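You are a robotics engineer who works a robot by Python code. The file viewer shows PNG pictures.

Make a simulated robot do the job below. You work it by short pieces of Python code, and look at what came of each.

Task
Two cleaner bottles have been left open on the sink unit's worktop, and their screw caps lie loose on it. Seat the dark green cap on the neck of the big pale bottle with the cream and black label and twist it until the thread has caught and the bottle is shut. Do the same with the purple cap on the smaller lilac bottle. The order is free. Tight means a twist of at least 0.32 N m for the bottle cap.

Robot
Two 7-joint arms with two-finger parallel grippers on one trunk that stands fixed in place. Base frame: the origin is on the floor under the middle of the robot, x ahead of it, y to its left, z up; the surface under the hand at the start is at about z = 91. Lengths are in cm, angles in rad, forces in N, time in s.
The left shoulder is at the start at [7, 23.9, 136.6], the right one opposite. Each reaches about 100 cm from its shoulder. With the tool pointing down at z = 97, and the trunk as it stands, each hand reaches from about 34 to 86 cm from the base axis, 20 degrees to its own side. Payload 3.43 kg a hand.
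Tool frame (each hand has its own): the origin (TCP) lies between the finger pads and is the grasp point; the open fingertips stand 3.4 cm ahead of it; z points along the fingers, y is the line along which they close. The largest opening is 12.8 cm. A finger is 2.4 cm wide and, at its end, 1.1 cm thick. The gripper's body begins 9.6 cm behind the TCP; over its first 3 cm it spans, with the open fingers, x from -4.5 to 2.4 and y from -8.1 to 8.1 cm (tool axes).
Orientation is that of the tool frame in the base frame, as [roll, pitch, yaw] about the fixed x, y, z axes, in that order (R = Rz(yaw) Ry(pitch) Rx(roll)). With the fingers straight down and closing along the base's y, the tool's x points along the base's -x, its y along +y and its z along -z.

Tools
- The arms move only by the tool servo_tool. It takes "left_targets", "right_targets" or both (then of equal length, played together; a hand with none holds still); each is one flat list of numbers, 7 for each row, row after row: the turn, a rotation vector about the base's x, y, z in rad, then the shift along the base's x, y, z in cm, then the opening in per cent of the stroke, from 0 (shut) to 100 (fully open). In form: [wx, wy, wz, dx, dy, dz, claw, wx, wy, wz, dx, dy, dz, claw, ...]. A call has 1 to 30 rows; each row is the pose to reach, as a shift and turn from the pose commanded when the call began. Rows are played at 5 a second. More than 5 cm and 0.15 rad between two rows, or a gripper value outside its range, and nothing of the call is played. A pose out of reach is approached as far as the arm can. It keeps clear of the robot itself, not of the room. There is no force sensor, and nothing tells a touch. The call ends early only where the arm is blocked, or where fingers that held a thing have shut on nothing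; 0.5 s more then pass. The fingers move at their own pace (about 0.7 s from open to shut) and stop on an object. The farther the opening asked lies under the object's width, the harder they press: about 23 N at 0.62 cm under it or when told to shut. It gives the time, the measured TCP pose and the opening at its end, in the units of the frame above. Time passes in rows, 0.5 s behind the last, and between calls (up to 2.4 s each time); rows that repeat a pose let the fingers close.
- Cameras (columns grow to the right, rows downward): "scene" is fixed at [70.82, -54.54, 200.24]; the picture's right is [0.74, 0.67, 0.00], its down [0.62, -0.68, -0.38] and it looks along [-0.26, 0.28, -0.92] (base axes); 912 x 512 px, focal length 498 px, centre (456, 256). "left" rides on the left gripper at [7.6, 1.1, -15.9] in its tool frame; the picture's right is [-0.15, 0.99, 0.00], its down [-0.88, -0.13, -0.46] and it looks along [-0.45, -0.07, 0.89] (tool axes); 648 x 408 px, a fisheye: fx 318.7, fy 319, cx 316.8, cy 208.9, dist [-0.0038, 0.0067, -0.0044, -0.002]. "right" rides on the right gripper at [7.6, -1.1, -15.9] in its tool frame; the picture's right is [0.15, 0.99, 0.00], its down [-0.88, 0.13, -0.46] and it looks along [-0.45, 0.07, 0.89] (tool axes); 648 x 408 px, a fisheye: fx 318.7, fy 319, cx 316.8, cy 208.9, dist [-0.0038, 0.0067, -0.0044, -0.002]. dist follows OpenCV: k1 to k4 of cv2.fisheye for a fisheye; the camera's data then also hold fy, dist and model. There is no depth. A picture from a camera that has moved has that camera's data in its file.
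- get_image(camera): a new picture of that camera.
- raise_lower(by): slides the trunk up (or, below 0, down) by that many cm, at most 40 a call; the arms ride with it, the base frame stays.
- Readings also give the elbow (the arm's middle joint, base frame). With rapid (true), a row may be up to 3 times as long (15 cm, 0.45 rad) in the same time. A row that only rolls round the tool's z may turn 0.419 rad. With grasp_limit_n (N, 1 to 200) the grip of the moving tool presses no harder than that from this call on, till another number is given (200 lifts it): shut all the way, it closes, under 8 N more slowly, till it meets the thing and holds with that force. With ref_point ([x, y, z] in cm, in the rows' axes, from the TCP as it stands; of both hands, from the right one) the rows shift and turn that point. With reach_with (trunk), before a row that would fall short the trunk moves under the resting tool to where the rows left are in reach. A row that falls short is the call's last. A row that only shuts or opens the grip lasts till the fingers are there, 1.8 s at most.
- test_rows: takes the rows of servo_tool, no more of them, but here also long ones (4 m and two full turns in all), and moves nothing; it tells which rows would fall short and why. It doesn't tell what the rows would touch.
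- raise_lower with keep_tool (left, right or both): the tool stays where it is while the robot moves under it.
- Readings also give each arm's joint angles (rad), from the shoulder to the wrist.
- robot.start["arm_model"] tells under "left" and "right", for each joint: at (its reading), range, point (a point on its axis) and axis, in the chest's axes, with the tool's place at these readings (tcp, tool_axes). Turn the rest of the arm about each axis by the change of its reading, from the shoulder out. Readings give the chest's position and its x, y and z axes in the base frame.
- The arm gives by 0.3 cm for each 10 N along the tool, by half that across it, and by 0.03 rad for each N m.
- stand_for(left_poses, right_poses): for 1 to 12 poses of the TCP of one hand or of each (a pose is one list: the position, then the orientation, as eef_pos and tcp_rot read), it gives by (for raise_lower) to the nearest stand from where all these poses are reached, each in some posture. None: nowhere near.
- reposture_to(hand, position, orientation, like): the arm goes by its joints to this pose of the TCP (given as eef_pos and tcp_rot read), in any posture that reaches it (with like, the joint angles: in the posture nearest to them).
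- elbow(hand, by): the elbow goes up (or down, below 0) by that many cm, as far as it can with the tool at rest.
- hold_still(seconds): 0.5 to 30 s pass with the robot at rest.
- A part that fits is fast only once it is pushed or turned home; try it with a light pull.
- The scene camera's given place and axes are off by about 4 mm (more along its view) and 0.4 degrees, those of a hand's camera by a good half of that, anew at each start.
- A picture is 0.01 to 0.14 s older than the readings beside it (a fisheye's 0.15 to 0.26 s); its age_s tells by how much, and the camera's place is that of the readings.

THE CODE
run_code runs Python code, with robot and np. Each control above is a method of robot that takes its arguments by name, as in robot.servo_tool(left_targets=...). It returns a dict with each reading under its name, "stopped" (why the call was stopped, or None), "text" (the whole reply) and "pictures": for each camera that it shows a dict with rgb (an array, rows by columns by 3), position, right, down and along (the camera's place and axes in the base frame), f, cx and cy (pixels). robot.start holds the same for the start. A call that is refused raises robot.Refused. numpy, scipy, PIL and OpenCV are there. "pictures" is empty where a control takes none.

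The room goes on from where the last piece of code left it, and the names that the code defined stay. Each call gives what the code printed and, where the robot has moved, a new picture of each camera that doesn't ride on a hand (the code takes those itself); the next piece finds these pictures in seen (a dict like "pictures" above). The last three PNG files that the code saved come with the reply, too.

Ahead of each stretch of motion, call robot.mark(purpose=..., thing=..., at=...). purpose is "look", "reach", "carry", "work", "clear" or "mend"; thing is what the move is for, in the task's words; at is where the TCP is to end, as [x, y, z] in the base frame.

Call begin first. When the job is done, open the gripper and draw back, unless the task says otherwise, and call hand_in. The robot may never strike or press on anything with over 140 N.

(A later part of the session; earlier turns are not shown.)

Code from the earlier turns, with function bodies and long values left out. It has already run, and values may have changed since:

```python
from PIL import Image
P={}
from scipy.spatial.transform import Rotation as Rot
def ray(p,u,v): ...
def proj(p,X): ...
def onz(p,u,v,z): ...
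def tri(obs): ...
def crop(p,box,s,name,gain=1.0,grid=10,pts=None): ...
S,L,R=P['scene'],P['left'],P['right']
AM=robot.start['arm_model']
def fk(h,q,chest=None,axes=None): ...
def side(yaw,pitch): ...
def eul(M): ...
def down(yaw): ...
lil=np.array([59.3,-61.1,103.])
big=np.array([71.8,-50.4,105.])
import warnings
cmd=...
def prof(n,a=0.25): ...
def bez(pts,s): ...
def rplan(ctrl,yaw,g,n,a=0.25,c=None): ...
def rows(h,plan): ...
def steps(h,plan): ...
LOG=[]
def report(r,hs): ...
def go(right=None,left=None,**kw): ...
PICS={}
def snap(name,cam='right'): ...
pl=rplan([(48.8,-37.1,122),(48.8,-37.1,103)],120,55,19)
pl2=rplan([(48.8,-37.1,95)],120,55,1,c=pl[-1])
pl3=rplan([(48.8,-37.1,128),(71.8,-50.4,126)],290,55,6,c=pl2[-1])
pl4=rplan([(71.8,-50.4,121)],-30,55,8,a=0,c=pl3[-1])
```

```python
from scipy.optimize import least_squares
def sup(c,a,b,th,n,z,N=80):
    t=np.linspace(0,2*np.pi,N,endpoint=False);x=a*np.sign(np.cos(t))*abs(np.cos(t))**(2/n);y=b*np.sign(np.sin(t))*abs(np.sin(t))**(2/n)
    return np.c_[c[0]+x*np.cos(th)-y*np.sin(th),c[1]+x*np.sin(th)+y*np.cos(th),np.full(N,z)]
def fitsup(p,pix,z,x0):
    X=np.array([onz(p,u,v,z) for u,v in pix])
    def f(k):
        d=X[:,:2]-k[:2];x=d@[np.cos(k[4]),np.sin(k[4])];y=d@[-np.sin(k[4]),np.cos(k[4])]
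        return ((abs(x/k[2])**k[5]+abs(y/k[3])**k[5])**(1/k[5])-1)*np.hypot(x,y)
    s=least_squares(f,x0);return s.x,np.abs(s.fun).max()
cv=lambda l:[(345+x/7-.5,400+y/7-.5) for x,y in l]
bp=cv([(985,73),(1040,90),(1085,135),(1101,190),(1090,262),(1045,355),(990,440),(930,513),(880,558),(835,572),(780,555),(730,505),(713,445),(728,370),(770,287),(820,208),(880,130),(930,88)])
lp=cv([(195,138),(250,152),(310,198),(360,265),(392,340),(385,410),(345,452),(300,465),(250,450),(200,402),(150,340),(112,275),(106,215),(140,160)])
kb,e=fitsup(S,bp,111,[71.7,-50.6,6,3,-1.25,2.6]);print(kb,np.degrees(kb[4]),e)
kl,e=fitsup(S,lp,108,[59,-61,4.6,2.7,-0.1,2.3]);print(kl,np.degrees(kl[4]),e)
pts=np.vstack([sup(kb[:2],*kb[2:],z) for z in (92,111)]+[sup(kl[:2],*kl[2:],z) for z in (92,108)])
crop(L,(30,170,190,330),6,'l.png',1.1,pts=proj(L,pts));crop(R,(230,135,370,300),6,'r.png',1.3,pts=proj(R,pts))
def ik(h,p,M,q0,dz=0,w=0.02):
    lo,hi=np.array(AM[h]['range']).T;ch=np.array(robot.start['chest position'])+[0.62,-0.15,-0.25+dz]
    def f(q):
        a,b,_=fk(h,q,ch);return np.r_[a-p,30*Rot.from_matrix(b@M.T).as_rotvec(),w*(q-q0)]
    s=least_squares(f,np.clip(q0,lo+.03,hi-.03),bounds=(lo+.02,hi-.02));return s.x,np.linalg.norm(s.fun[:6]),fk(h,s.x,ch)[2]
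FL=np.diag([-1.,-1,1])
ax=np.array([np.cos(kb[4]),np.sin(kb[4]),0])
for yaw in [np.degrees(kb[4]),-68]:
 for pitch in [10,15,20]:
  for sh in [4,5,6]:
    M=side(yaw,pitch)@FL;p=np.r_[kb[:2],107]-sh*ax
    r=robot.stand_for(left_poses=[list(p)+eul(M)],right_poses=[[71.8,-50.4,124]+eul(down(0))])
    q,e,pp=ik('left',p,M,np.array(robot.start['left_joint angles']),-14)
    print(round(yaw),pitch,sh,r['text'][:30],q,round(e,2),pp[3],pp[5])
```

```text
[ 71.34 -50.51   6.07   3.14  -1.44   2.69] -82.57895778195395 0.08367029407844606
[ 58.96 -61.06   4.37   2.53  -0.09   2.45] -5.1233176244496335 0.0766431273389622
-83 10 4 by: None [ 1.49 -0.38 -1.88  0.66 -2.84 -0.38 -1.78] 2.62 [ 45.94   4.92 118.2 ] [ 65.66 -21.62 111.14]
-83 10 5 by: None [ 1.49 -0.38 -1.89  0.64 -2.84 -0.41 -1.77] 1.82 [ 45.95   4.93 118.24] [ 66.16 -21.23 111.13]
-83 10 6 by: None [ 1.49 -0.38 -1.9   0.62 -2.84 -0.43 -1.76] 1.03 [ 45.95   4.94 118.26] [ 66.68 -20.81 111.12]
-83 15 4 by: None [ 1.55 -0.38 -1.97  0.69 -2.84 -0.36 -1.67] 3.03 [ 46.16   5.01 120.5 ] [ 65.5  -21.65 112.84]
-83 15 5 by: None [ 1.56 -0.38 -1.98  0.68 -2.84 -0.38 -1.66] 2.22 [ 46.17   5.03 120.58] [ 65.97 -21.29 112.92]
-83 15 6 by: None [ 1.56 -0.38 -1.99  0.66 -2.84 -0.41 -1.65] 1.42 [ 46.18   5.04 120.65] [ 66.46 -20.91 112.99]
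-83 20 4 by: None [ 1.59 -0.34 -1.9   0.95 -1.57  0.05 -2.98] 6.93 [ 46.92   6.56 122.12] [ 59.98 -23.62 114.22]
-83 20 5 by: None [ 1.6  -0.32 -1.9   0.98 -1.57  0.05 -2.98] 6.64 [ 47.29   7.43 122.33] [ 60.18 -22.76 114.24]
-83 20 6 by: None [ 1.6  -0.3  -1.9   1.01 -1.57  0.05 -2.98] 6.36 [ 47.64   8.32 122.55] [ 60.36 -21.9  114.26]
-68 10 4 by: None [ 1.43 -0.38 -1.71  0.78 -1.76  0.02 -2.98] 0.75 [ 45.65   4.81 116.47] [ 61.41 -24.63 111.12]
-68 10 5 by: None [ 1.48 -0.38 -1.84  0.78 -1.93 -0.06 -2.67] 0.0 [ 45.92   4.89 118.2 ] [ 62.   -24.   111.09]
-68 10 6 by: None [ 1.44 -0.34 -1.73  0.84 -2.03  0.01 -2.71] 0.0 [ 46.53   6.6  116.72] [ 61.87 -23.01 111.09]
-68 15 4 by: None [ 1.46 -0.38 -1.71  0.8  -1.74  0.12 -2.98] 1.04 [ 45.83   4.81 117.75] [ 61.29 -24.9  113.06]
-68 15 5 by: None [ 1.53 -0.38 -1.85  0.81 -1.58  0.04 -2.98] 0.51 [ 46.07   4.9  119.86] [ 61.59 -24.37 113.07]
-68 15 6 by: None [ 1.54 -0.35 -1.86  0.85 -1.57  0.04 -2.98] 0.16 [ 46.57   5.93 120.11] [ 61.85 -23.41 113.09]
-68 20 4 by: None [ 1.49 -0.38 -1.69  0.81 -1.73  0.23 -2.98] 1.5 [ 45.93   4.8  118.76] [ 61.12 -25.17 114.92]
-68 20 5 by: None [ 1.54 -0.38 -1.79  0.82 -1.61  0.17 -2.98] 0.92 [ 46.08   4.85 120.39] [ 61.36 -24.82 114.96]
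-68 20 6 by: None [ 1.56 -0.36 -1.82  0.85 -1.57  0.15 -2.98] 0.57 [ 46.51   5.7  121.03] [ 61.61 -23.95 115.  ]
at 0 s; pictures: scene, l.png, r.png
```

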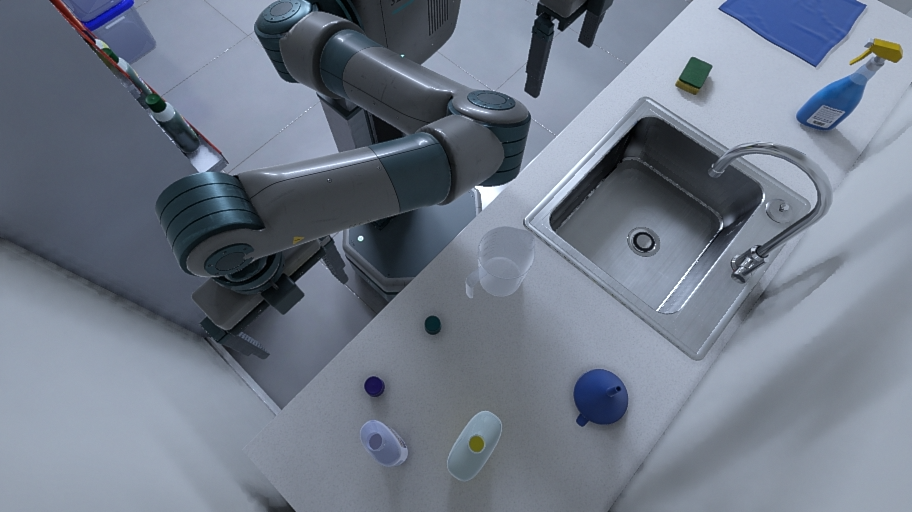

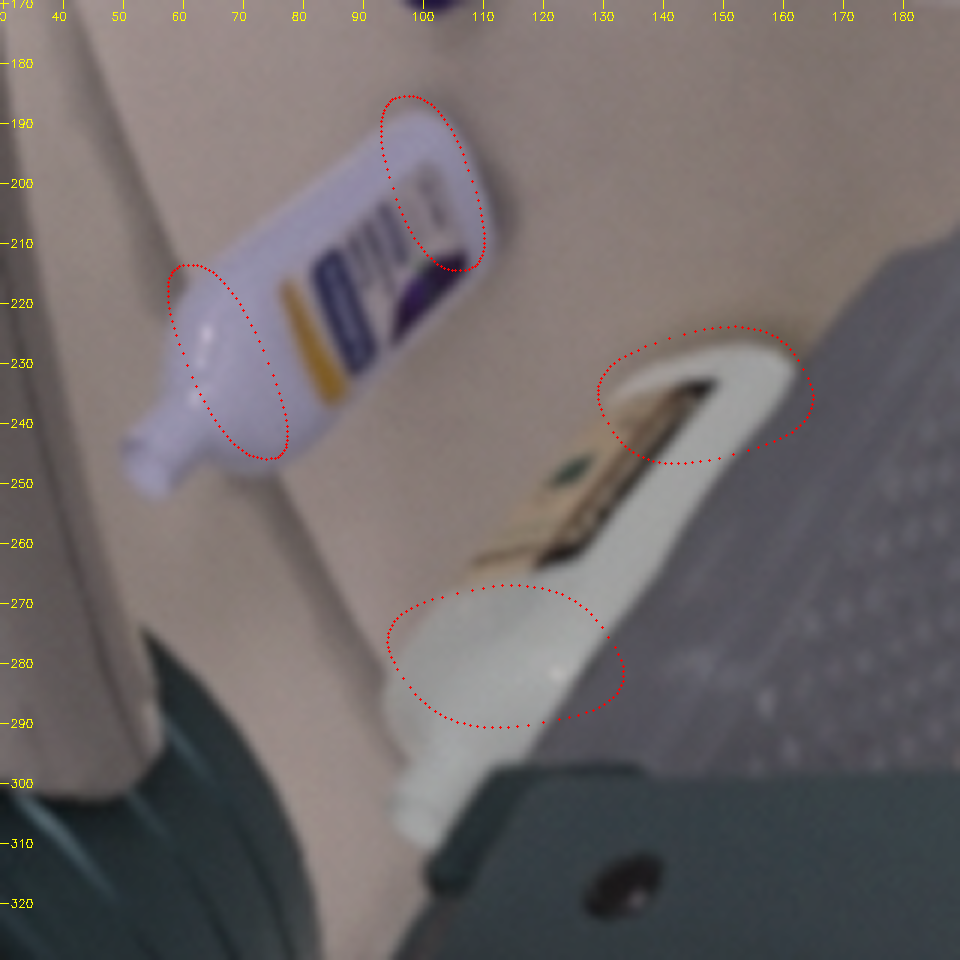

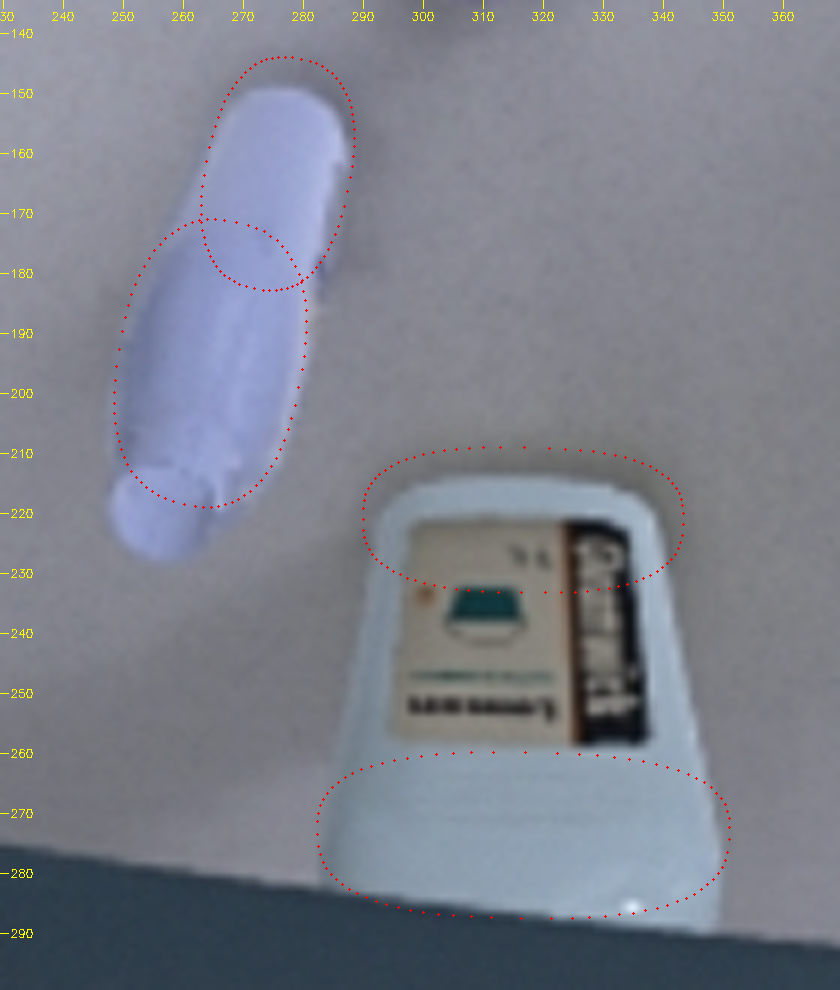

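```python
for yaw in [-76,-72,-68,-64]:
 for pitch in [12,18]:
  for sh in [4.5,5.5,6.5]:
    M=side(yaw,pitch);tip=np.r_[71.8,-50.5,108]-(sh-3.3)*ax;p=tip-3.4*M[:,2]
    r=robot.stand_for(left_poses=[list(p)+eul(M)],right_poses=[[71.8,-50.4,124]+eul(down(0))])
    q,e,pp=ik('left',p,M,np.array([1.5,-.3,-1.8,.8,-1.5,0.1,0]),-12)
    print(round(yaw),pitch,sh,p,r['text'][:30],q,round(e,2),pp[3],pp[5])
```

```text
-76 12 4.5 [ 70.84 -46.08 108.71] by: None [ 1.39 -0.38 -1.57  0.67 -0.61  0.28 -1.16] 1.02 [ 45.43   4.78 117.26] [ 64.49 -22.92 113.67]
-76 12 5.5 [ 70.71 -45.09 108.71] by: None [ 1.39 -0.38 -1.57  0.66 -0.58  0.3  -1.2 ] 0.18 [ 45.44   4.78 117.28] [ 64.99 -22.56 113.63]
-76 12 6.5 [ 70.58 -44.1  108.71] by: None [ 1.26 -0.37 -1.25  0.71 -1.22  0.4  -0.89] 0.0 [ 44.91   5.5  113.58] [ 65.   -21.7  113.62]
-76 18 4.5 [ 70.86 -46.17 109.05] by: None [ 1.43 -0.38 -1.57  0.69 -0.95  0.33 -0.8 ] 1.43 [ 45.71   4.78 118.95] [ 64.4  -23.28 116.29]
-76 18 5.5 [ 70.73 -45.18 109.05] by: None [ 1.43 -0.38 -1.57  0.68 -0.91  0.35 -0.84] 0.58 [ 45.72   4.78 119.02] [ 64.87 -22.96 116.32]
-76 18 6.5 [ 70.6  -44.19 109.05] by: None [ 1.35 -0.38 -1.37  0.69 -1.23  0.44 -0.73] 0.0 [ 45.47   5.07 116.74] [ 65.17 -22.41 116.35]
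-72 12 4.5 [ 70.62 -46.15 108.71] by: None [ 1.38 -0.38 -1.57  0.72 -0.89  0.19 -0.87] 0.5 [ 45.4    4.78 117.07] [ 63.15 -23.79 113.64]
-72 12 5.5 [ 70.49 -45.16 108.71] by: None [ 1.3  -0.37 -1.37  0.74 -1.31  0.28 -0.67] 0.0 [ 45.04   5.21 114.56] [ 63.36 -23.2  113.62]
-72 12 6.5 [ 70.36 -44.16 108.71] by: None [ 1.31 -0.33 -1.42  0.81 -1.34  0.25 -0.59] 0.0 [ 45.82   6.76 114.76] [ 63.23 -22.21 113.62]
-72 18 4.5 [ 70.65 -46.23 109.05] by: None [ 1.43 -0.38 -1.57  0.74 -1.24  0.28 -0.48] 0.96 [ 45.69   4.78 118.84] [ 63.1 -24.1 116.3]
-72 18 5.5 [ 70.52 -45.24 109.05] by: None [ 1.43 -0.38 -1.57  0.72 -1.19  0.29 -0.54] 0.07 [ 45.7    4.78 118.91] [ 63.53 -23.84 116.35]
-72 18 6.5 [ 70.39 -44.25 109.05] by: None [ 1.41 -0.35 -1.53  0.78 -1.34  0.3  -0.43] 0.0 [ 46.25   6.14 118.21] [ 63.45 -22.91 116.35]
-68 12 4.5 [ 70.4  -46.23 108.71] by: None [ 1.37 -0.38 -1.57  0.77 -1.56  0.13 -0.19] 0.18 [ 45.36   4.78 116.87] [ 61.65 -24.67 113.63]
-68 12 5.5 [ 70.27 -45.23 108.71] by: None [ 1.48 -0.36 -1.8   0.82 -1.5   0.01  0.01] 0.0 [ 46.24   5.56 120.17] [ 61.62 -23.83 113.62]
-68 12 6.5 [ 70.14 -44.24 108.71] by: None [ 1.38 -0.32 -1.58  0.88 -1.88  0.13  0.14] 0.0 [ 46.52   7.3  116.85] [ 61.5  -22.84 113.62]
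-68 18 4.5 [ 70.43 -46.31 109.05] by: None [ 1.42 -0.38 -1.57  0.79 -1.66  0.25 -0.05] 0.67 [ 45.67   4.78 118.7 ] [ 61.67 -24.92 116.31]
-68 18 5.5 [ 70.3  -45.32 109.05] by: None [ 1.5  -0.38 -1.74  0.8  -1.45  0.17 -0.07] 0.0 [ 46.05   4.98 121.1 ] [ 61.9  -24.51 116.35]
-68 18 6.5 [ 70.18 -44.33 109.05] by: None [ 1.55 -0.35 -1.82  0.86 -1.51  0.12  0.08] 0.0 [ 46.67   6.09 122.56] [ 61.77 -23.52 116.35]
-64 12 4.5 [ 70.19 -46.32 108.71] by: None [ 1.37 -0.38 -1.57  0.83 -2.36  0.17  0.61] 0.07 [ 45.31   4.78 116.63] [ 60.04 -25.51 113.62]
-64 12 5.5 [ 70.06 -45.33 108.71] by: None [ 1.26 -0.36 -1.36  0.88 -2.29  0.28  0.29] 0.0 [ 44.87   5.68 113.12] [ 59.94 -24.58 113.62]
-64 12 6.5 [ 69.93 -44.34 108.71] by: None [ 1.24 -0.33 -1.33  0.94 -2.33  0.31  0.31] 0.0 [ 45.16   6.86 112.31] [ 59.81 -23.59 113.62]
-64 18 4.5 [ 70.23 -46.4  109.05] by: None [ 1.42 -0.38 -1.57  0.84 -2.09  0.28  0.39] 0.58 [ 45.65   4.78 118.54] [ 60.14 -25.69 116.31]
-64 18 5.5 [ 70.1  -45.41 109.05] by: None [ 1.42 -0.37 -1.57  0.86 -2.09  0.28  0.41] 0.0 [ 45.91   5.3  118.6 ] [ 60.26 -25.24 116.35]
-64 18 6.5 [ 69.97 -44.42 109.05] by: None [ 1.4  -0.33 -1.53  0.91 -2.16  0.32  0.42] 0.0 [ 46.38   6.61 117.71] [ 60.13 -24.25 116.35]
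at 0 s; pictures: scene
```

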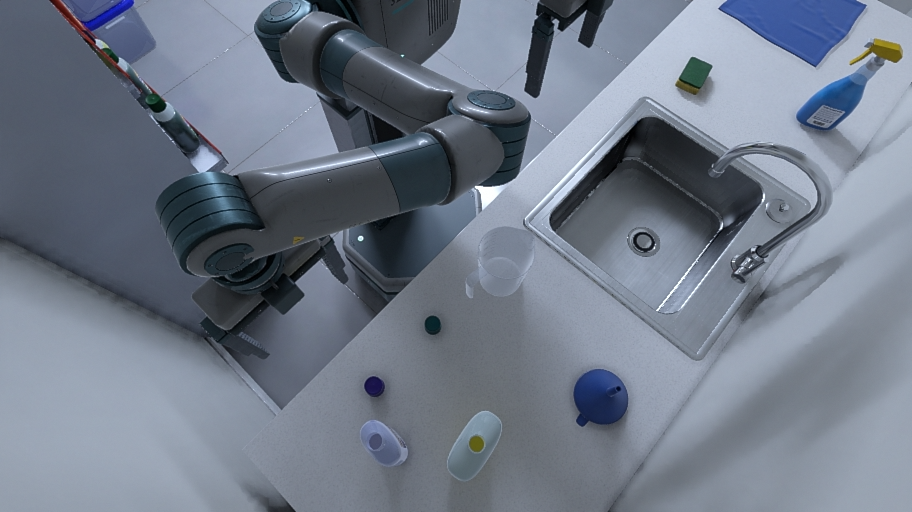

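```python
robot.mark(purpose='reach',thing='dark green cap',at=[48.8,-37.1,96])
r=robot.raise_lower(by=-12)
for h in cmd: cmd[h]['p']=cmd[h]['p']+[0,0,-12]
LOG.append((dict(cmd),r));report(r,['right','left'])
from scipy.spatial.transform import Slerp
def lplan(ctrl,M,g,n,a=0.25,c=None):
    c=c or cmd['left'];s=prof(n,a);ps=bez([c['p']]+list(ctrl),s);sl=Slerp([0,1],Rot.from_matrix([c['R'],M]))
    return [dict(p=ps[i],R=sl(min(1,s[i])).as_matrix(),g=c['g']+(g-c['g'])*s[i]) for i in range(n)]
snap('r1');snap('l1','left')
pr=rplan([(48.8,-37.1,119),(48.8,-37.1,103)],120,55,19)
pl=lplan([(66,-21,116)],side(-68,15),100,19)
print(steps('right',pr),steps('left',pl))
print(robot.test_rows(right_targets=rows('right',pr),left_targets=rows('left',pl))['text'])
pr2=rplan([(48.8,-37.1,95)],120,55,1,c=pr[-1]);pr3=rplan([(48.8,-37.1,128),(71.8,-50.4,126)],270,55,6,c=pr2[-1]);pr4=rplan([(71.8,-50.4,121)],-10,55,8,a=0,c=pr3[-1])
for yaw,sh in [(-68,6.5),(-68,5.5),(-72,5.5),(-76,6)]:
    M=side(yaw,14);tip=np.r_[71.8,-50.5,108]-(sh-3.3)*ax;p=tip-3.4*M[:,2]
    pl3=lplan([p],M,100,8,c=pl[-1])
    print(yaw,sh,robot.test_rows(right_targets=rows('right',pr[2::4]+pr2+pr3+pr4),left_targets=rows('left',pl[2::4]+[pl[-1]]*7+pl3))['text'])
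crop(PICS['r1'],(0,0,648,408),2,'r.png',1.3,grid=50);crop(PICS['l1'],(0,0,648,408),2,'l.png',1.1,grid=50)
```

```text
right t 2.2 pos [43.7, -54.7, 126.92] err [-0.06  0.04  0.08] rot err mrad [ 2.  2. -0.] open 12.8 
  q [1.82, -0.059, 1.112, 1.765, 1.21, 1.969, 1.306] elbow [48.26, -24.37, 136.72] chest [0.43, 0.02, 124.59] stopped None
left t 2.2 pos [44.33, -0.1, 129.76] err [0.08 0.11 0.06] rot err mrad [0. 0. 0.] open 12.81 
  q [2.244, 0.3, -1.58, 1.826, -0.902, 1.592, -1.609] elbow [39.71, 33.86, 150.75] chest [0.43, 0.02, 124.59] stopped None
(np.float64(2.249990427780038), 0.1468395090238775) (np.float64(2.317873563177412), 0.155708866997152)
left hand would fall short: row 11 (row 11: the arm would meet the other arm; short by 1.8 cm and 0.122 rad; another posture of the arm reaches the last pose; with reach_with the robot looks for a place from which the rows are in reach)
right hand would fall short: row 10, 11, 12, 13, 14, 15, 16, 17, 18, 19 (row 10: the arm would meet the other arm; short by 0.5 cm and 0.035 rad; another posture of the arm reaches the last pose; with reach_with the robot looks for a place from which the rows are in reach)
-68 6.5 left hand would fall short: row 4 (row 4: the arm would meet the other arm; short by 5.8 cm and 0.384 rad; another posture of the arm reaches the last pose; with reach_with the robot looks for a place from which the rows are in reach)
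right hand would fall short: row 3, 4, 5, 6, 7, 8, 9, 10, 11, 12, 13, 14, 15 (row 3: the arm would meet the other arm; short by 2.6 cm and 0.175 rad; another posture of the arm reaches the last pose; with reach_with the robot looks for a place from which the rows are in reach)
-68 5.5 left hand would fall short: row 4 (row 4: the arm would meet the other arm; short by 5.8 cm and 0.384 rad; another posture of the arm reaches the last pose; with reach_with the robot looks for a place from which the rows are in reach)
right hand would fall short: row 3, 4, 5, 6, 7, 8, 9, 10, 11, 12, 13, 14, 15 (row 3: the arm would meet the other arm; short by 2.6 cm and 0.175 rad; another posture of the arm reaches the last pose; with reach_with the robot looks for a place from which the rows are in reach)
-72 5.5 left hand would fall short: row 4 (row 4: the arm would meet the other arm; short by 5.8 cm and 0.384 rad; another posture of the arm reaches the last pose; with reach_with the robot looks for a place from which the rows are in reach)
right hand would fall short: row 3, 4, 5, 6, 7, 8, 9, 10, 11, 12, 13, 14, 15 (row 3: the arm would meet the other arm; short by 2.6 cm and 0.175 rad; another posture of the arm reaches the last pose; with reach_with the robot looks for a place from which the rows are in reach)
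-76 6 left hand would fall short: row 4 (row 4: the arm would meet the other arm; short by 5.8 cm and 0.384 rad; another posture of the arm reaches the last pose; with reach_with the robot looks for a place from which the rows are in reach)
right hand would fall short: row 3, 4, 5, 6, 7, 8, 9, 10, 11, 12, 13, 14, 15 (row 3: the arm would meet the other arm; short by 2.6 cm and 0.175 rad; another posture of the arm reaches the last pose; with reach_with the robot looks for a place from which the rows are in reach)
at 2 s; pictures: scene, r.png, l.png
```

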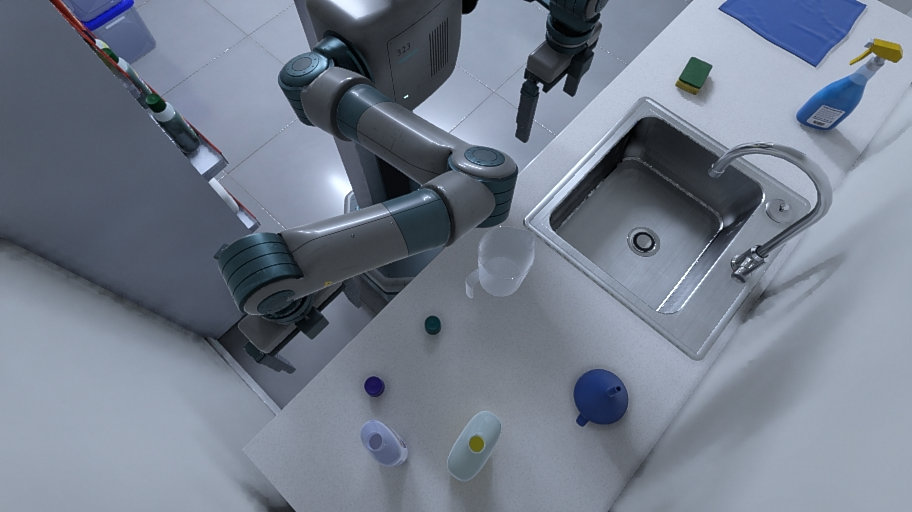

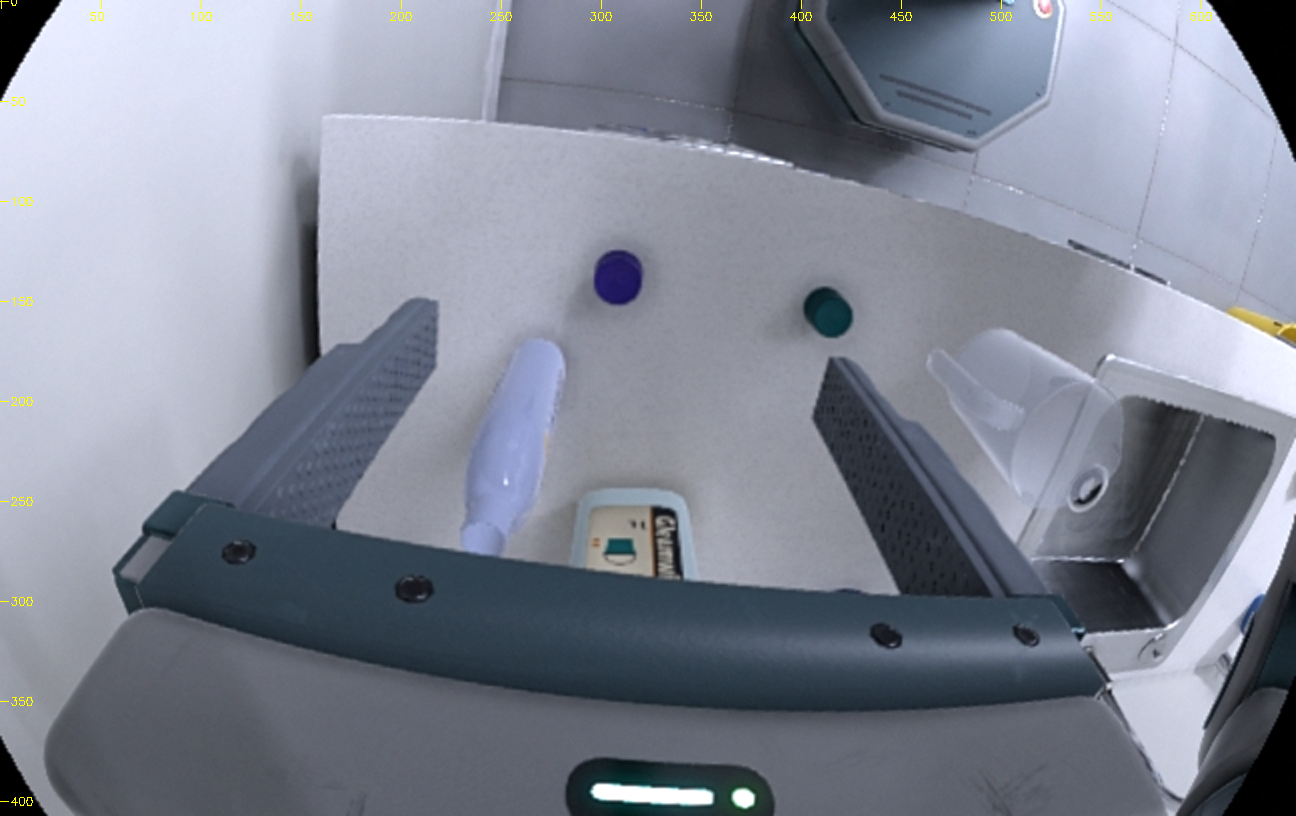

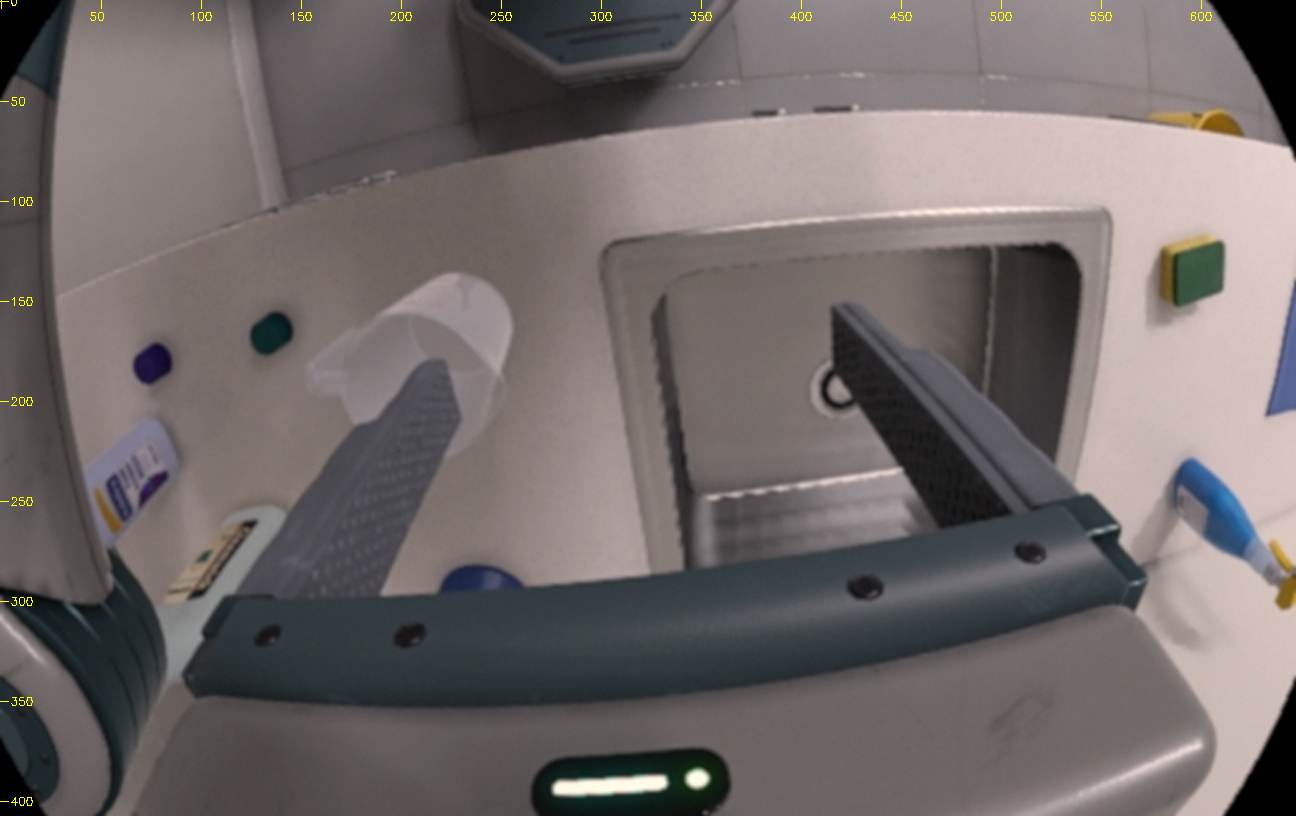

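```python
CH=np.array(robot.start['chest position'])+[0.62,-0.15,-0.25-12]
def ike(h,p,M,q0,el,ch=None):
    ch=CH if ch is None else ch
    lo,hi=np.array(AM[h]['range']).T
    def f(q):
        a,b,pp=fk(h,q,ch);return np.r_[a-p,30*Rot.from_matrix(b@M.T).as_rotvec(),0.01*(pp[3]-el)]
    s=least_squares(f,np.clip(q0,lo+.03,hi-.03),bounds=(lo+.02,hi-.02));return s.x,round(np.linalg.norm(s.fun[:6]),2),fk(h,s.x,ch)[2][3]
q0=np.array(LOG[-1][1]['right_joint angles'])
for el in [(40,-36,152),(38,-45,148),(35,-54,138)]:
    q,e,E=ike('right',np.array([48.8,-37.1,106]),down(120),np.array([2,.3,1.5,1.8,.5,1,0]),el);print(el,q,e,E)
    for s in np.linspace(0,1,6):
        a,b,pp=fk('right',q0+(q-q0)*s,CH);print('   ',a,b[:,2],pp[3])
    qq=q
    for p,yaw in [((48.8,-37.1,95),120),((55,-42,120),200),((71.8,-50.4,126),260),((71.8,-50.4,121),260)]:
        qq,e,pp=ik('right',np.array(p),down(yaw),qq,-12);print('  ->',qq,round(e,2),pp[3])
```

```text
(40, -36, 152) [ 2.43 -0.2   2.55  2.13  0.9   0.67 -0.11] 0.0 [ 37.32 -17.48 154.64]
    [ 43.71 -54.83 126.83] [ 0.  0. -1.] [ 48.81 -24.52 136.37]
    [ 42.69 -55.61 121.17] [ 0.    0.05 -1.  ] [ 47.39 -23.62 140.46]
    [ 43.05 -53.74 115.46] [-0.02  0.09 -1.  ] [ 45.56 -22.45 144.34]
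    [ 44.47 -49.65 110.69] [-0.04  0.09 -0.99] [ 43.29 -21.01 148.01]
    [ 46.52 -43.93 107.46] [-0.04  0.06 -1.  ] [ 40.56 -19.35 151.46]
    [ 48.8 -37.1 106. ] [-0.  0. -1.] [ 37.32 -17.48 154.64]
  -> [ 2.16 -0.2   2.55  2.13  1.33  0.61 -0.45] 0.0 [ 44.22 -17.47 145.76]
  -> [ 2.54 -0.15  2.43  1.76  0.56  1.05 -1.22] 0.0 [ 33.9  -19.87 158.04]
  -> [ 2.23  0.19  2.55  0.73  0.36  1.54 -1.93] 0.0 [ 42.21 -34.15 147.7 ]
  -> [ 2.21  0.17  2.55  0.86  0.38  1.4  -1.97] 0.0 [ 42.77 -33.26 147.22]
(38, -45, 148) [ 2.43 -0.2   2.55  2.13  0.9   0.67 -0.11] 0.0 [ 37.32 -17.49 154.64]
    [ 43.71 -54.83 126.83] [ 0.  0. -1.] [ 48.81 -24.52 136.37]
    [ 42.69 -55.61 121.17] [ 0.    0.05 -1.  ] [ 47.39 -23.62 140.46]
    [ 43.05 -53.74 115.46] [-0.02  0.09 -1.  ] [ 45.56 -22.45 144.34]
    [ 44.47 -49.65 110.69] [-0.04  0.09 -0.99] [ 43.29 -21.02 148.01]
    [ 46.52 -43.93 107.46] [-0.04  0.06 -1.  ] [ 40.56 -19.35 151.46]
    [ 48.8 -37.1 106. ] [-0.  0. -1.] [ 37.32 -17.49 154.64]
  -> [ 2.16 -0.2   2.55  2.13  1.33  0.61 -0.45] 0.0 [ 44.22 -17.47 145.76]
  -> [ 2.54 -0.15  2.43  1.76  0.56  1.05 -1.22] 0.0 [ 33.9  -19.87 158.04]
  -> [ 2.23  0.19  2.55  0.73  0.36  1.54 -1.93] 0.0 [ 42.21 -34.15 147.7 ]
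  -> [ 2.21  0.17  2.55  0.86  0.38  1.4  -1.97] 0.0 [ 42.77 -33.26 147.22]
(35, -54, 138) [ 2.43 -0.2   2.55  2.13  0.9   0.67 -0.11] 0.01 [ 37.32 -17.49 154.64]
    [ 43.71 -54.83 126.83] [ 0.  0. -1.] [ 48.81 -24.52 136.37]
    [ 42.69 -55.61 121.17] [ 0.    0.05 -1.  ] [ 47.39 -23.62 140.46]
    [ 43.05 -53.74 115.46] [-0.02  0.09 -1.  ] [ 45.56 -22.45 144.34]
    [ 44.47 -49.65 110.69] [-0.04  0.09 -0.99] [ 43.29 -21.02 148.01]
    [ 46.52 -43.94 107.46] [-0.04  0.06 -1.  ] [ 40.56 -19.35 151.46]
    [ 48.8 -37.1 106. ] [-0.  0. -1.] [ 37.32 -17.49 154.64]
  -> [ 2.16 -0.2   2.55  2.13  1.33  0.61 -0.45] 0.0 [ 44.22 -17.47 145.76]
  -> [ 2.54 -0.15  2.43  1.76  0.56  1.05 -1.22] 0.0 [ 33.9  -19.87 158.04]
  -> [ 2.23  0.19  2.55  0.73  0.36  1.54 -1.93] 0.0 [ 42.21 -34.15 147.7 ]
  -> [ 2.21  0.17  2.55  0.86  0.38  1.4  -1.97] 0.0 [ 42.77 -33.26 147.22]
at 2 s; pictures: none, as the robot has not moved
```

```python
h,e=tri([(S,468,284),(PICS['l1'],157,188),(L,182,164)]);print('jug handle',h,e)
def ikj(h,p,M,q0,j,val):
    lo,hi=np.array(AM[h]['range']).T
    def f(q):
        a,b,pp=fk(h,q,CH);return np.r_[a-p,30*Rot.from_matrix(b@M.T).as_rotvec(),q[j]-val]
    s=least_squares(f,np.clip(q0,lo+.03,hi-.03),bounds=(lo+.02,hi-.02));return s.x,round(np.linalg.norm(s.fun[:6]),2),fk(h,s.x,CH)[2][3]
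tp=np.array([48.8,-37.1,104.]);q,e,E=ikj('right',tp,down(120),np.array([2.43,-0.2,2.55,2.13,0.9,0.67,-0.11]),2,2.4);print(q,e,E)
assert h[1]>-29 and e<0.05
robot.mark(purpose='reach',thing='dark green cap',at=[48.8,-37.1,96])
r=robot.reposture_to(hand='right',position=[float(x) for x in tp],orientation=[float(x) for x in eul(down(120))],like=[float(x) for x in q])
cmd['right']=dict(p=tp,R=down(120),yaw=120.,g=100.)
LOG.append((dict(cmd),r));report(r,['right','left'])
p=snap('r2');crop(p,(0,0,648,408),2,'r.png',1.3,grid=50)
```

```text
jug handle [ 50.65 -27.29 102.85] [0.8910437467652769, 0.5108714479582228, 0.4507036639230067]
[ 2.29 -0.31  2.4   2.14  1.14  0.81 -0.3 ] 0.0 [ 40.36 -13.01 149.78]
Traceback (most recent call last):
  File "code10", line 11, in <module>
    r=robot.reposture_to(hand='right',position=[float(x) for x in tp],orientation=[float(x) for x in eul(down(120))],like=[float(x) for x in q])
Refused: it found no way there; nothing moved
at 2 s; pictures: scene
```

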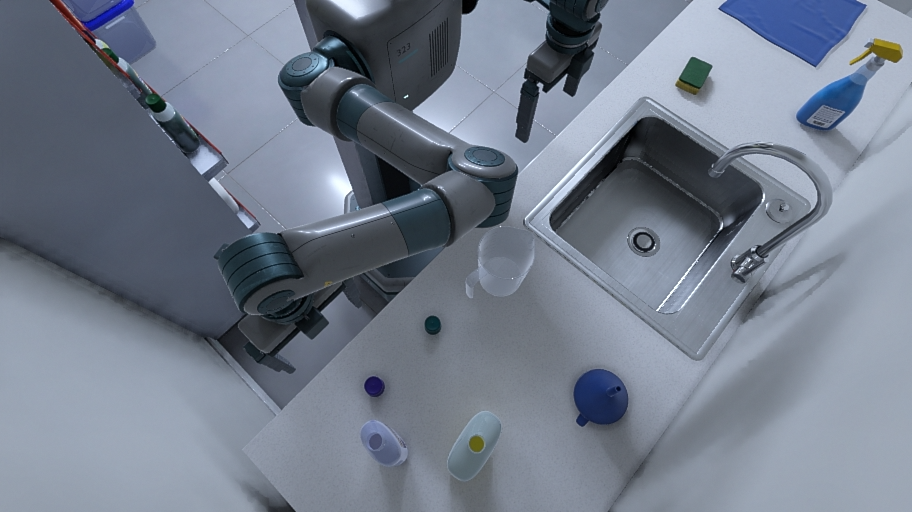

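```python
print('tap',tri([(S,715,172),(R,560,303)]),onz(S,715,172,110),onz(S,715,172,120),onz(S,790,158,125))
n=21
pr=rplan([(48.8,-37.1,119),(48.8,-37.1,103)],120,55,n)
pr2=rplan([(48.8,-37.1,95)],120,55,1,c=pr[-1]);pr3=rplan([(52,-39,128),(71.8,-50.4,126)],290,55,8,c=pr2[-1]);pr4=rplan([(71.8,-50.4,121)],0,55,6,a=0,c=pr3[-1])
for wp in [[(62,-12,116)],[(50,3,122),(62,-12,116)],[(50,3,122),(64,-17,114)],[(58,-5,116)],[(55,0,118)]]:
    pl=lplan(wp,side(-68,15),100,n)
    print(wp,steps('left',pl),robot.test_rows(right_targets=rows('right',pr),left_targets=rows('left',pl))['text'])
    M=side(-70,14);tip=np.r_[71.8,-50.5,108]-(6-3.3)*ax;p=tip-3.4*M[:,2]
    pl3=lplan([p],M,100,8,c=pl[-1])
    print('   ',robot.test_rows(right_targets=rows('right',pr[2::3]+pr2+pr3+pr4),left_targets=rows('left',pl[2::3]+[pl[-1]]*4+pl3+[pl3[-1]]*3))['text'])
```

```text
tap (array([ 75.39,  17.89, 111.58]), [4.114059876166497, 4.114059876166527]) [ 73.4   23.95 110.  ] [ 73.12  15.25 120.  ] [ 81.35  22.41 125.  ]
[(62, -12, 116)] (np.float64(1.6072242365438347), 0.1409030310193662) left hand would fall short: row 13 (row 13: the arm would meet the other arm; short by 1.1 cm and 0.105 rad; another posture of the arm reaches the last pose; with reach_with the robot looks for a place from which the rows are in reach)
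right hand would fall short: row 12, 13, 14, 15, 16, 17, 18, 19, 20, 21 (row 12: the arm would meet the other arm; short by 0.8 cm and 0.052 rad; another posture of the arm reaches the last pose; with reach_with the robot looks for a place from which the rows are in reach)
    left hand would fall short: row 5, 14, 15 (row 5: the arm would meet the other arm; short by 4.4 cm and 0.384 rad; another posture of the arm reaches the last pose; with reach_with the robot looks for a place from which the rows are in reach)
right hand would fall short: row 4, 5, 6, 7, 8, 9, 10, 11, 12, 13, 14, 15, 16, 17, 18, 19 (row 4: the arm would meet the other arm; short by 0.6 cm and 0.035 rad; another posture of the arm reaches the last pose; with reach_with the robot looks for a place from which the rows are in reach)
[(50, 3, 122), (62, -12, 116)] (np.float64(1.7090486733643988), 0.1409030310193662) left hand would fall short: row 14, 15 (row 14: the arm would meet the other arm; short by 1.6 cm and 0.14 rad; another posture of the arm reaches the last pose; with reach_with the robot looks for a place from which the rows are in reach)
right hand would fall short: row 13, 14, 15, 16, 17, 18, 19, 20, 21 (row 13: joint 2, 6 at its end (1 is at the shoulder); short by 1.1 cm and 0.07 rad; another posture of the arm reaches the last pose; with reach_with the robot looks for a place from which the rows are in reach)
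    left hand would fall short: row 5 (row 5: the arm would meet the other arm; short by 3.8 cm and 0.314 rad; another posture of the arm reaches the last pose; with reach_with the robot looks for a place from which the rows are in reach)
right hand would fall short: row 5, 6, 7, 8, 9, 10, 11, 12, 13, 14, 15, 16, 17, 18, 19 (row 5: joint 2, 6 at its end (1 is at the shoulder); short by 4.9 cm and 0.314 rad; another posture of the arm reaches the last pose; with reach_with the robot looks for a place from which the rows are in reach)
[(50, 3, 122), (64, -17, 114)] (np.float64(2.0312547813756265), 0.1409030310193662) left hand would fall short: row 14 (row 14: the arm would meet the other arm; short by 1.5 cm and 0.105 rad; another posture of the arm reaches the last pose; with reach_with the robot looks for a place from which the rows are in reach)
right hand would fall short: row 13, 14, 15, 16, 17, 18, 19, 20, 21 (row 13: joint 2, 6 at its end (1 is at the shoulder); short by 1.1 cm and 0.07 rad; another posture of the arm reaches the last pose; with reach_with the robot looks for a place from which the rows are in reach)
    left hand would fall short: row 5 (row 5: the arm would meet the other arm; short by 5.2 cm and 0.367 rad; another posture of the arm reaches the last pose; with reach_with the robot looks for a place from which the rows are in reach)
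right hand would fall short: row 5, 6, 7, 8, 9, 10, 11, 12, 13, 14, 15, 16, 17, 18, 19 (row 5: joint 2, 6 at its end (1 is at the shoulder); short by 5.1 cm and 0.332 rad; another posture of the arm reaches the last pose; with reach_with the robot looks for a place from which the rows are in reach)
[(58, -5, 116)] (np.float64(1.2684008603750023), 0.1409030310193662) left hand would fall short: row 15 (row 15: the arm would meet the other arm; short by 0.9 cm and 0.105 rad; another posture of the arm reaches the last pose; with reach_with the robot looks for a place from which the rows are in reach)
right hand would fall short: row 13, 14, 15, 16, 17, 18, 19, 20, 21 (row 13: joint 2, 6 at its end (1 is at the shoulder); short by 1.1 cm and 0.07 rad; another posture of the arm reaches the last pose; with reach_with the robot looks for a place from which the rows are in reach)
    left hand would fall short: row 5, 14, 15 (row 5: the arm would meet the other arm; short by 1.1 cm and 0.122 rad; another posture of the arm reaches the last pose; with reach_with the robot looks for a place from which the rows are in reach)
right hand would fall short: row 5, 6, 7, 8, 9, 10, 11, 12, 13, 14, 15, 16, 17, 18, 19 (row 5: joint 2, 6 at its end (1 is at the shoulder); short by 4.9 cm and 0.314 rad; another posture of the arm reaches the last pose; with reach_with the robot looks for a place from which the rows are in reach)
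[(55, 0, 118)] (np.float64(1.008135871767478), 0.1409030310193662) right hand would fall short: row 13, 14, 15, 16, 17, 18, 19, 20, 21 (row 13: joint 2, 6 at its end (1 is at the shoulder); short by 1.1 cm and 0.07 rad; another posture of the arm reaches the last pose; with reach_with the robot looks for a place from which the rows are in reach)
    left hand would fall short: row 6, 7, 8, 13 (row 6: the arm would meet the other arm; short by 0.5 cm and 0.07 rad; another posture of the arm reaches the last pose; with reach_with the robot looks for a place from which the rows are in reach)
right hand would fall short: row 5, 6, 7, 8, 9, 10, 11, 12, 13, 14, 15, 16, 17, 18, 19 (row 5: joint 2, 6 at its end (1 is at the shoulder); short by 4.9 cm and 0.314 rad; another posture of the arm reaches the last pose; with reach_with the robot looks for a place from which the rows are in reach)
at 2 s; pictures: scene
```

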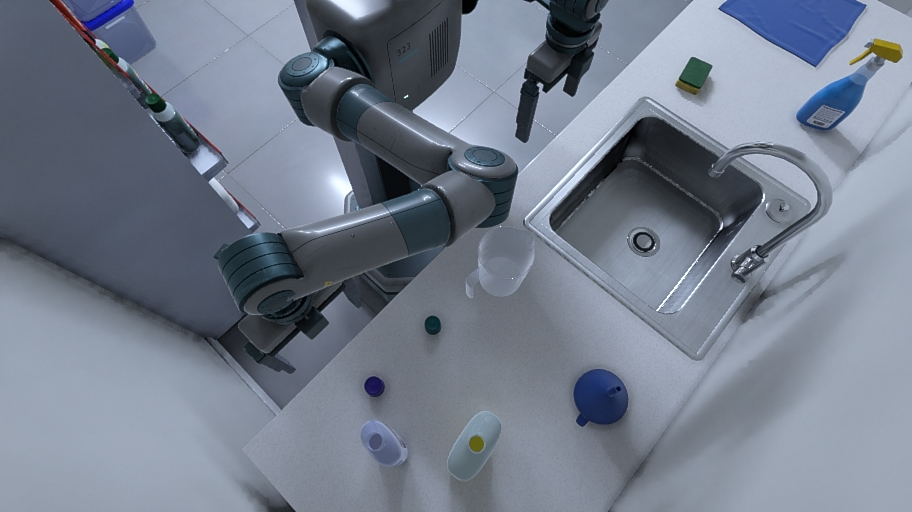

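```python
rng=np.random.default_rng(0);lo,hi=np.array(AM['right']['range']).T
for tp,yaw in [((48.8,-37.1,104.),120),((46,-42,122.),60)]:
  sols=[]
  for i in range(40):
    q,e,E=ikj('right',np.array(tp),down(yaw),rng.uniform(lo,hi),2,rng.choice([-2.4,-2.,-1.6,-1.2]))
    if e<0.05 and not any(np.abs(q-s).max()<0.1 for s in sols): sols.append(q)
  for q in sorted(sols,key=lambda q:q[2]):
    print(tp,q,fk('right',q,CH)[2][3])
    for s in np.linspace(0.2,.8,4):
        a,b,pp=fk('right',q0+(q-q0)*s,CH);print('      ',a,b[:,2],pp[3])
```

```text
(48.8, -37.1, 104.0) [ 2.29  1.06 -2.4   2.14 -1.38  1.25  1.95] [ 26.41 -60.39 137.61]
       [ 17.9  -51.17 147.42] [-0.45 -0.28 -0.85] [ 46.15 -32.42 141.32]
       [  9.33 -26.03 153.82] [-0.69  0.07 -0.72] [ 42.5  -39.46 144.11]
       [ 25.04  -8.63 144.  ] [-0.43  0.41 -0.8 ] [ 38.28 -46.48 144.42]
       [ 45.15 -15.75 125.05] [-0.08  0.32 -0.94] [ 33.09 -53.72 142.22]
(48.8, -37.1, 104.0) [ 1.67  1.18 -1.6   2.14 -1.5   1.61  2.  ] [ 26.61 -62.59 126.22]
       [ 21.27 -52.81 141.06] [-0.49 -0.1  -0.87] [ 47.69 -33.94 136.15]
       [ 15.34 -33.73 149.1 ] [-0.67  0.25 -0.7 ] [ 44.99 -42.4  134.9 ]
       [ 28.39 -18.27 143.25] [-0.41  0.54 -0.73] [ 40.8  -50.06 132.63]
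       [ 44.94 -20.59 125.25] [-0.08  0.41 -0.91] [ 34.8  -56.94 129.58]
(48.8, -37.1, 104.0) [ 1.67  1.18 -1.6   2.14  1.64 -1.61 -1.14] [ 26.61 -62.59 126.21]
       [ 22.87 -69.77 152.15] [-0.42 -0.82 -0.4 ] [ 47.69 -33.94 136.15]
       [ 14.58 -47.15 180.75] [-0.7  -0.31  0.64] [ 44.99 -42.4  134.9 ]
       [ 37.43 -14.48 177.24] [-0.03  0.7   0.71] [ 40.79 -50.07 132.63]
       [ 60.59 -12.78 138.91] [ 0.58  0.74 -0.33] [ 34.79 -56.94 129.58]
(48.8, -37.1, 104.0) [ 1.35  1.16 -1.2   2.14 -1.55  1.76  2.01] [ 27.11 -62.25 121.22]
       [ 22.96 -53.1  137.86] [-0.51 -0.02 -0.86] [ 48.39 -33.97 133.41]
       [ 18.18 -36.58 145.95] [-0.67  0.34 -0.66] [ 45.97 -42.53 129.96]
       [ 30.17 -22.23 141.46] [-0.41  0.61 -0.68] [ 41.66 -50.18 126.42]
       [ 45.03 -22.76 124.35] [-0.08  0.47 -0.88] [ 35.38 -56.85 123.29]
(48.8, -37.1, 104.0) [ 1.35  1.16 -1.2   2.14  1.59 -1.76 -1.14] [ 27.1  -62.26 121.22]
       [ 24.57 -71.51 148.4 ] [-0.44 -0.8  -0.41] [ 48.39 -33.97 133.4 ]
       [ 18.83 -53.53 177.29] [-0.64 -0.38  0.67] [ 45.97 -42.54 129.96]
       [ 41.1  -22.33 176.04] [0.06 0.61 0.79] [ 41.65 -50.19 126.42]
       [ 61.29 -16.25 138.39] [ 0.6   0.74 -0.29] [ 35.37 -56.85 123.29]
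(46, -42, 122.0) [ 2.71  1.11 -2.4   2.   -1.09  1.62  2.8 ] [ 18.57 -61.52 142.43]
       [ 18.03 -52.04 148.1 ] [-0.31 -0.29 -0.91] [ 44.51 -32.86 144.47]
       [  6.37 -30.24 154.32] [-0.52 -0.06 -0.85] [ 38.44 -40.29 149.49]
       [ 18.41 -14.87 149.32] [-0.34  0.25 -0.91] [ 31.81 -47.61 150.95]
       [ 38.15 -21.57 138.56] [-0.04  0.23 -0.97] [ 25.06 -54.98 148.62]
(46, -42, 122.0) [ 2.71  1.11 -2.4   2.    2.06 -1.62 -0.34] [ 18.56 -61.53 142.43]
       [ 17.71 -66.41 162.61] [-0.32 -0.9  -0.29] [ 44.51 -32.86 144.47]
       [ -0.38 -31.94 188.1 ] [-0.81 -0.13  0.58] [ 38.44 -40.29 149.49]
       [ 24.61   0.63 180.61] [-0.07  0.91  0.42] [ 31.8  -47.61 150.95]
       [ 54.6  -12.9  150.72] [ 0.66  0.6  -0.46] [ 25.05 -54.98 148.62]
(46, -42, 122.0) [ 2.42  1.2  -2.    2.   -1.15  1.78  2.88] [ 20.79 -62.93 137.23]
       [ 19.85 -53.01 145.03] [-0.33 -0.2  -0.92] [ 45.47 -33.82 142.09]
       [  9.64 -34.26 152.29] [-0.5   0.05 -0.86] [ 40.4  -42.12 145.44]
       [ 20.1  -19.97 149.14] [-0.32  0.31 -0.89] [ 34.42 -49.83 145.9 ]
       [ 37.97 -24.31 138.55] [-0.04  0.27 -0.96] [ 27.84 -57.   143.19]
(46, -42, 122.0) [ 2.42  1.2  -2.    2.    1.99 -1.78 -0.26] [ 20.78 -62.93 137.22]
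       [ 19.29 -69.07 159.17] [-0.35 -0.88 -0.32] [ 45.47 -33.82 142.09]
       [  3.35 -39.73 187.12] [-0.77 -0.18  0.61] [ 40.39 -42.12 145.44]
       [ 26.32  -7.4  182.72] [-0.05  0.85  0.53] [ 34.42 -49.84 145.9 ]
       [ 54.06 -15.48 151.51] [ 0.65  0.64 -0.41] [ 27.83 -57.   143.19]
(46, -42, 122.0) [ 2.1   1.22 -1.6   2.   -1.2   1.91  2.94] [ 22.86 -63.3  133.18]
       [ 21.74 -53.69 141.96] [-0.35 -0.11 -0.93] [ 46.47 -34.26 139.5 ]
       [ 12.87 -37.57 149.83] [-0.51  0.14 -0.85] [ 42.39 -42.99 141.  ]
       [ 22.04 -24.18 148.09] [-0.32  0.39 -0.86] [ 37.07 -50.85 140.53]
       [ 38.18 -26.41 137.85] [-0.04  0.32 -0.95] [ 30.58 -57.78 137.92]
(46, -42, 122.0) [ 2.1   1.22 -1.6   2.    1.94 -1.91 -0.21] [ 22.85 -63.3  133.18]
       [ 21.37 -71.29 155.52] [-0.37 -0.86 -0.35] [ 46.47 -34.26 139.5 ]
       [  7.91 -47.07 185.1 ] [-0.72 -0.26  0.65] [ 42.39 -42.99 141.  ]
       [ 28.87 -15.02 183.33] [-0.03  0.78  0.63] [ 37.07 -50.85 140.53]
       [ 53.93 -17.66 151.42] [ 0.62  0.69 -0.37] [ 30.57 -57.78 137.92]
(46, -42, 122.0) [ 1.91  1.22 -1.37  2.    1.92 -1.99 -0.18] [ 24.11 -63.23 130.93]
       [ 22.65 -72.42 153.29] [-0.38 -0.85 -0.37] [ 47.02 -34.34 137.95]
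       [ 10.73 -51.15 183.39] [-0.69 -0.3   0.66] [ 43.46 -43.19 138.29]
       [ 30.65 -19.49 183.06] [-0.01  0.73  0.68] [ 38.46 -51.05 137.24]
       [ 53.97 -19.07 151.11] [ 0.61  0.71 -0.35] [ 32.05 -57.86 134.76]
at 2 s; pictures: none, as the robot has not moved
```

```python
def short(t): return t.replace('another posture of the arm reaches the last pose; with reach_with the robot looks for a place from which the rows are in reach','').replace('\n',' | ')
n=22
for ctrl in [[(44,-50,108)],[(43,-54,104)],[(43,-54,110),(43,-50,102)]]:
  pr=rplan(ctrl+[(48.8,-37.1,103)],120,55,n)
  for wp in [[(60,-4,114)],[(55,5,118),(64,-14,114)]]:
    pl=lplan(wp,side(-68,15),100,n)
    print(ctrl,wp,short(robot.test_rows(right_targets=rows('right',pr),left_targets=rows('left',pl))['text']))
```

```text
[(44, -50, 108)] [(60, -4, 114)] every row is in reach
[(44, -50, 108)] [(55, 5, 118), (64, -14, 114)] every row is in reach
[(43, -54, 104)] [(60, -4, 114)] every row is in reach
[(43, -54, 104)] [(55, 5, 118), (64, -14, 114)] every row is in reach
[(43, -54, 110), (43, -50, 102)] [(60, -4, 114)] every row is in reach
[(43, -54, 110), (43, -50, 102)] [(55, 5, 118), (64, -14, 114)] every row is in reach
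at 2 s; pictures: scene
```

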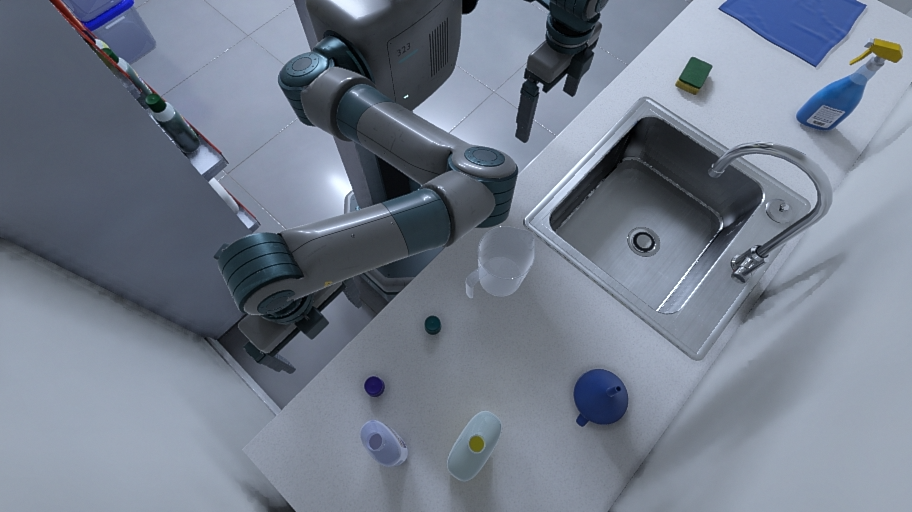

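```python
n=21
pr=rplan([(44,-51,107),(48.8,-37.1,103)],120,55,n)
pl=lplan([(55,5,119),(64,-14,115)],side(-68,15),100,n)
print(steps('right',pr),steps('left',pl),short(robot.test_rows(right_targets=rows('right',pr),left_targets=rows('left',pl))['text']))
pr2=rplan([(48.8,-37.1,95)],120,55,1,c=pr[-1]);pr3=rplan([(56,-41,126),(71.8,-50.4,126)],290,55,8,c=pr2[-1]);pr4=rplan([(71.8,-50.4,121)],60,55,6,a=0,c=pr3[-1])
for yaw,sh in [(-68,6.5),(-68,5.5),(-72,6),(-72,5),(-76,6)]:
    M=side(yaw,14);tip=np.r_[71.8,-50.5,108]-(sh-3.3)*ax;p=tip-3.4*M[:,2]
    pl3=lplan([p],M,100,8,c=pl[-1])
    print(yaw,sh,short(robot.test_rows(right_targets=rows('right',pr[2::3]+pr2+pr3+pr4),left_targets=rows('left',pl[2::3]+[pl[-1]]*4+pl3+[pl3[-1]]*3))['text']))
```

```text
(np.float64(2.024103671595404), 0.13287703066542964) (np.float64(1.9940092681666322), 0.1409030310193662) every row is in reach
-68 6.5 right hand would fall short: row 12, 13, 14, 15, 16, 17, 18, 19 (row 12: the arm would meet the robot's body; short by 2.1 cm and 1.693 rad; )
-68 5.5 right hand would fall short: row 12, 13, 14, 15, 16, 17, 18, 19 (row 12: the arm would meet the robot's body; short by 2.1 cm and 1.693 rad; )
-72 6 right hand would fall short: row 12, 13, 14, 15, 16, 17, 18, 19 (row 12: the arm would meet the robot's body; short by 2.1 cm and 1.693 rad; )
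-72 5 right hand would fall short: row 12, 13, 14, 15, 16, 17, 18, 19 (row 12: the arm would meet the robot's body; short by 2.1 cm and 1.693 rad; )
-76 6 right hand would fall short: row 12, 13, 14, 15, 16, 17, 18, 19 (row 12: the arm would meet the robot's body; short by 2.1 cm and 1.693 rad; )
at 2 s; pictures: scene
```

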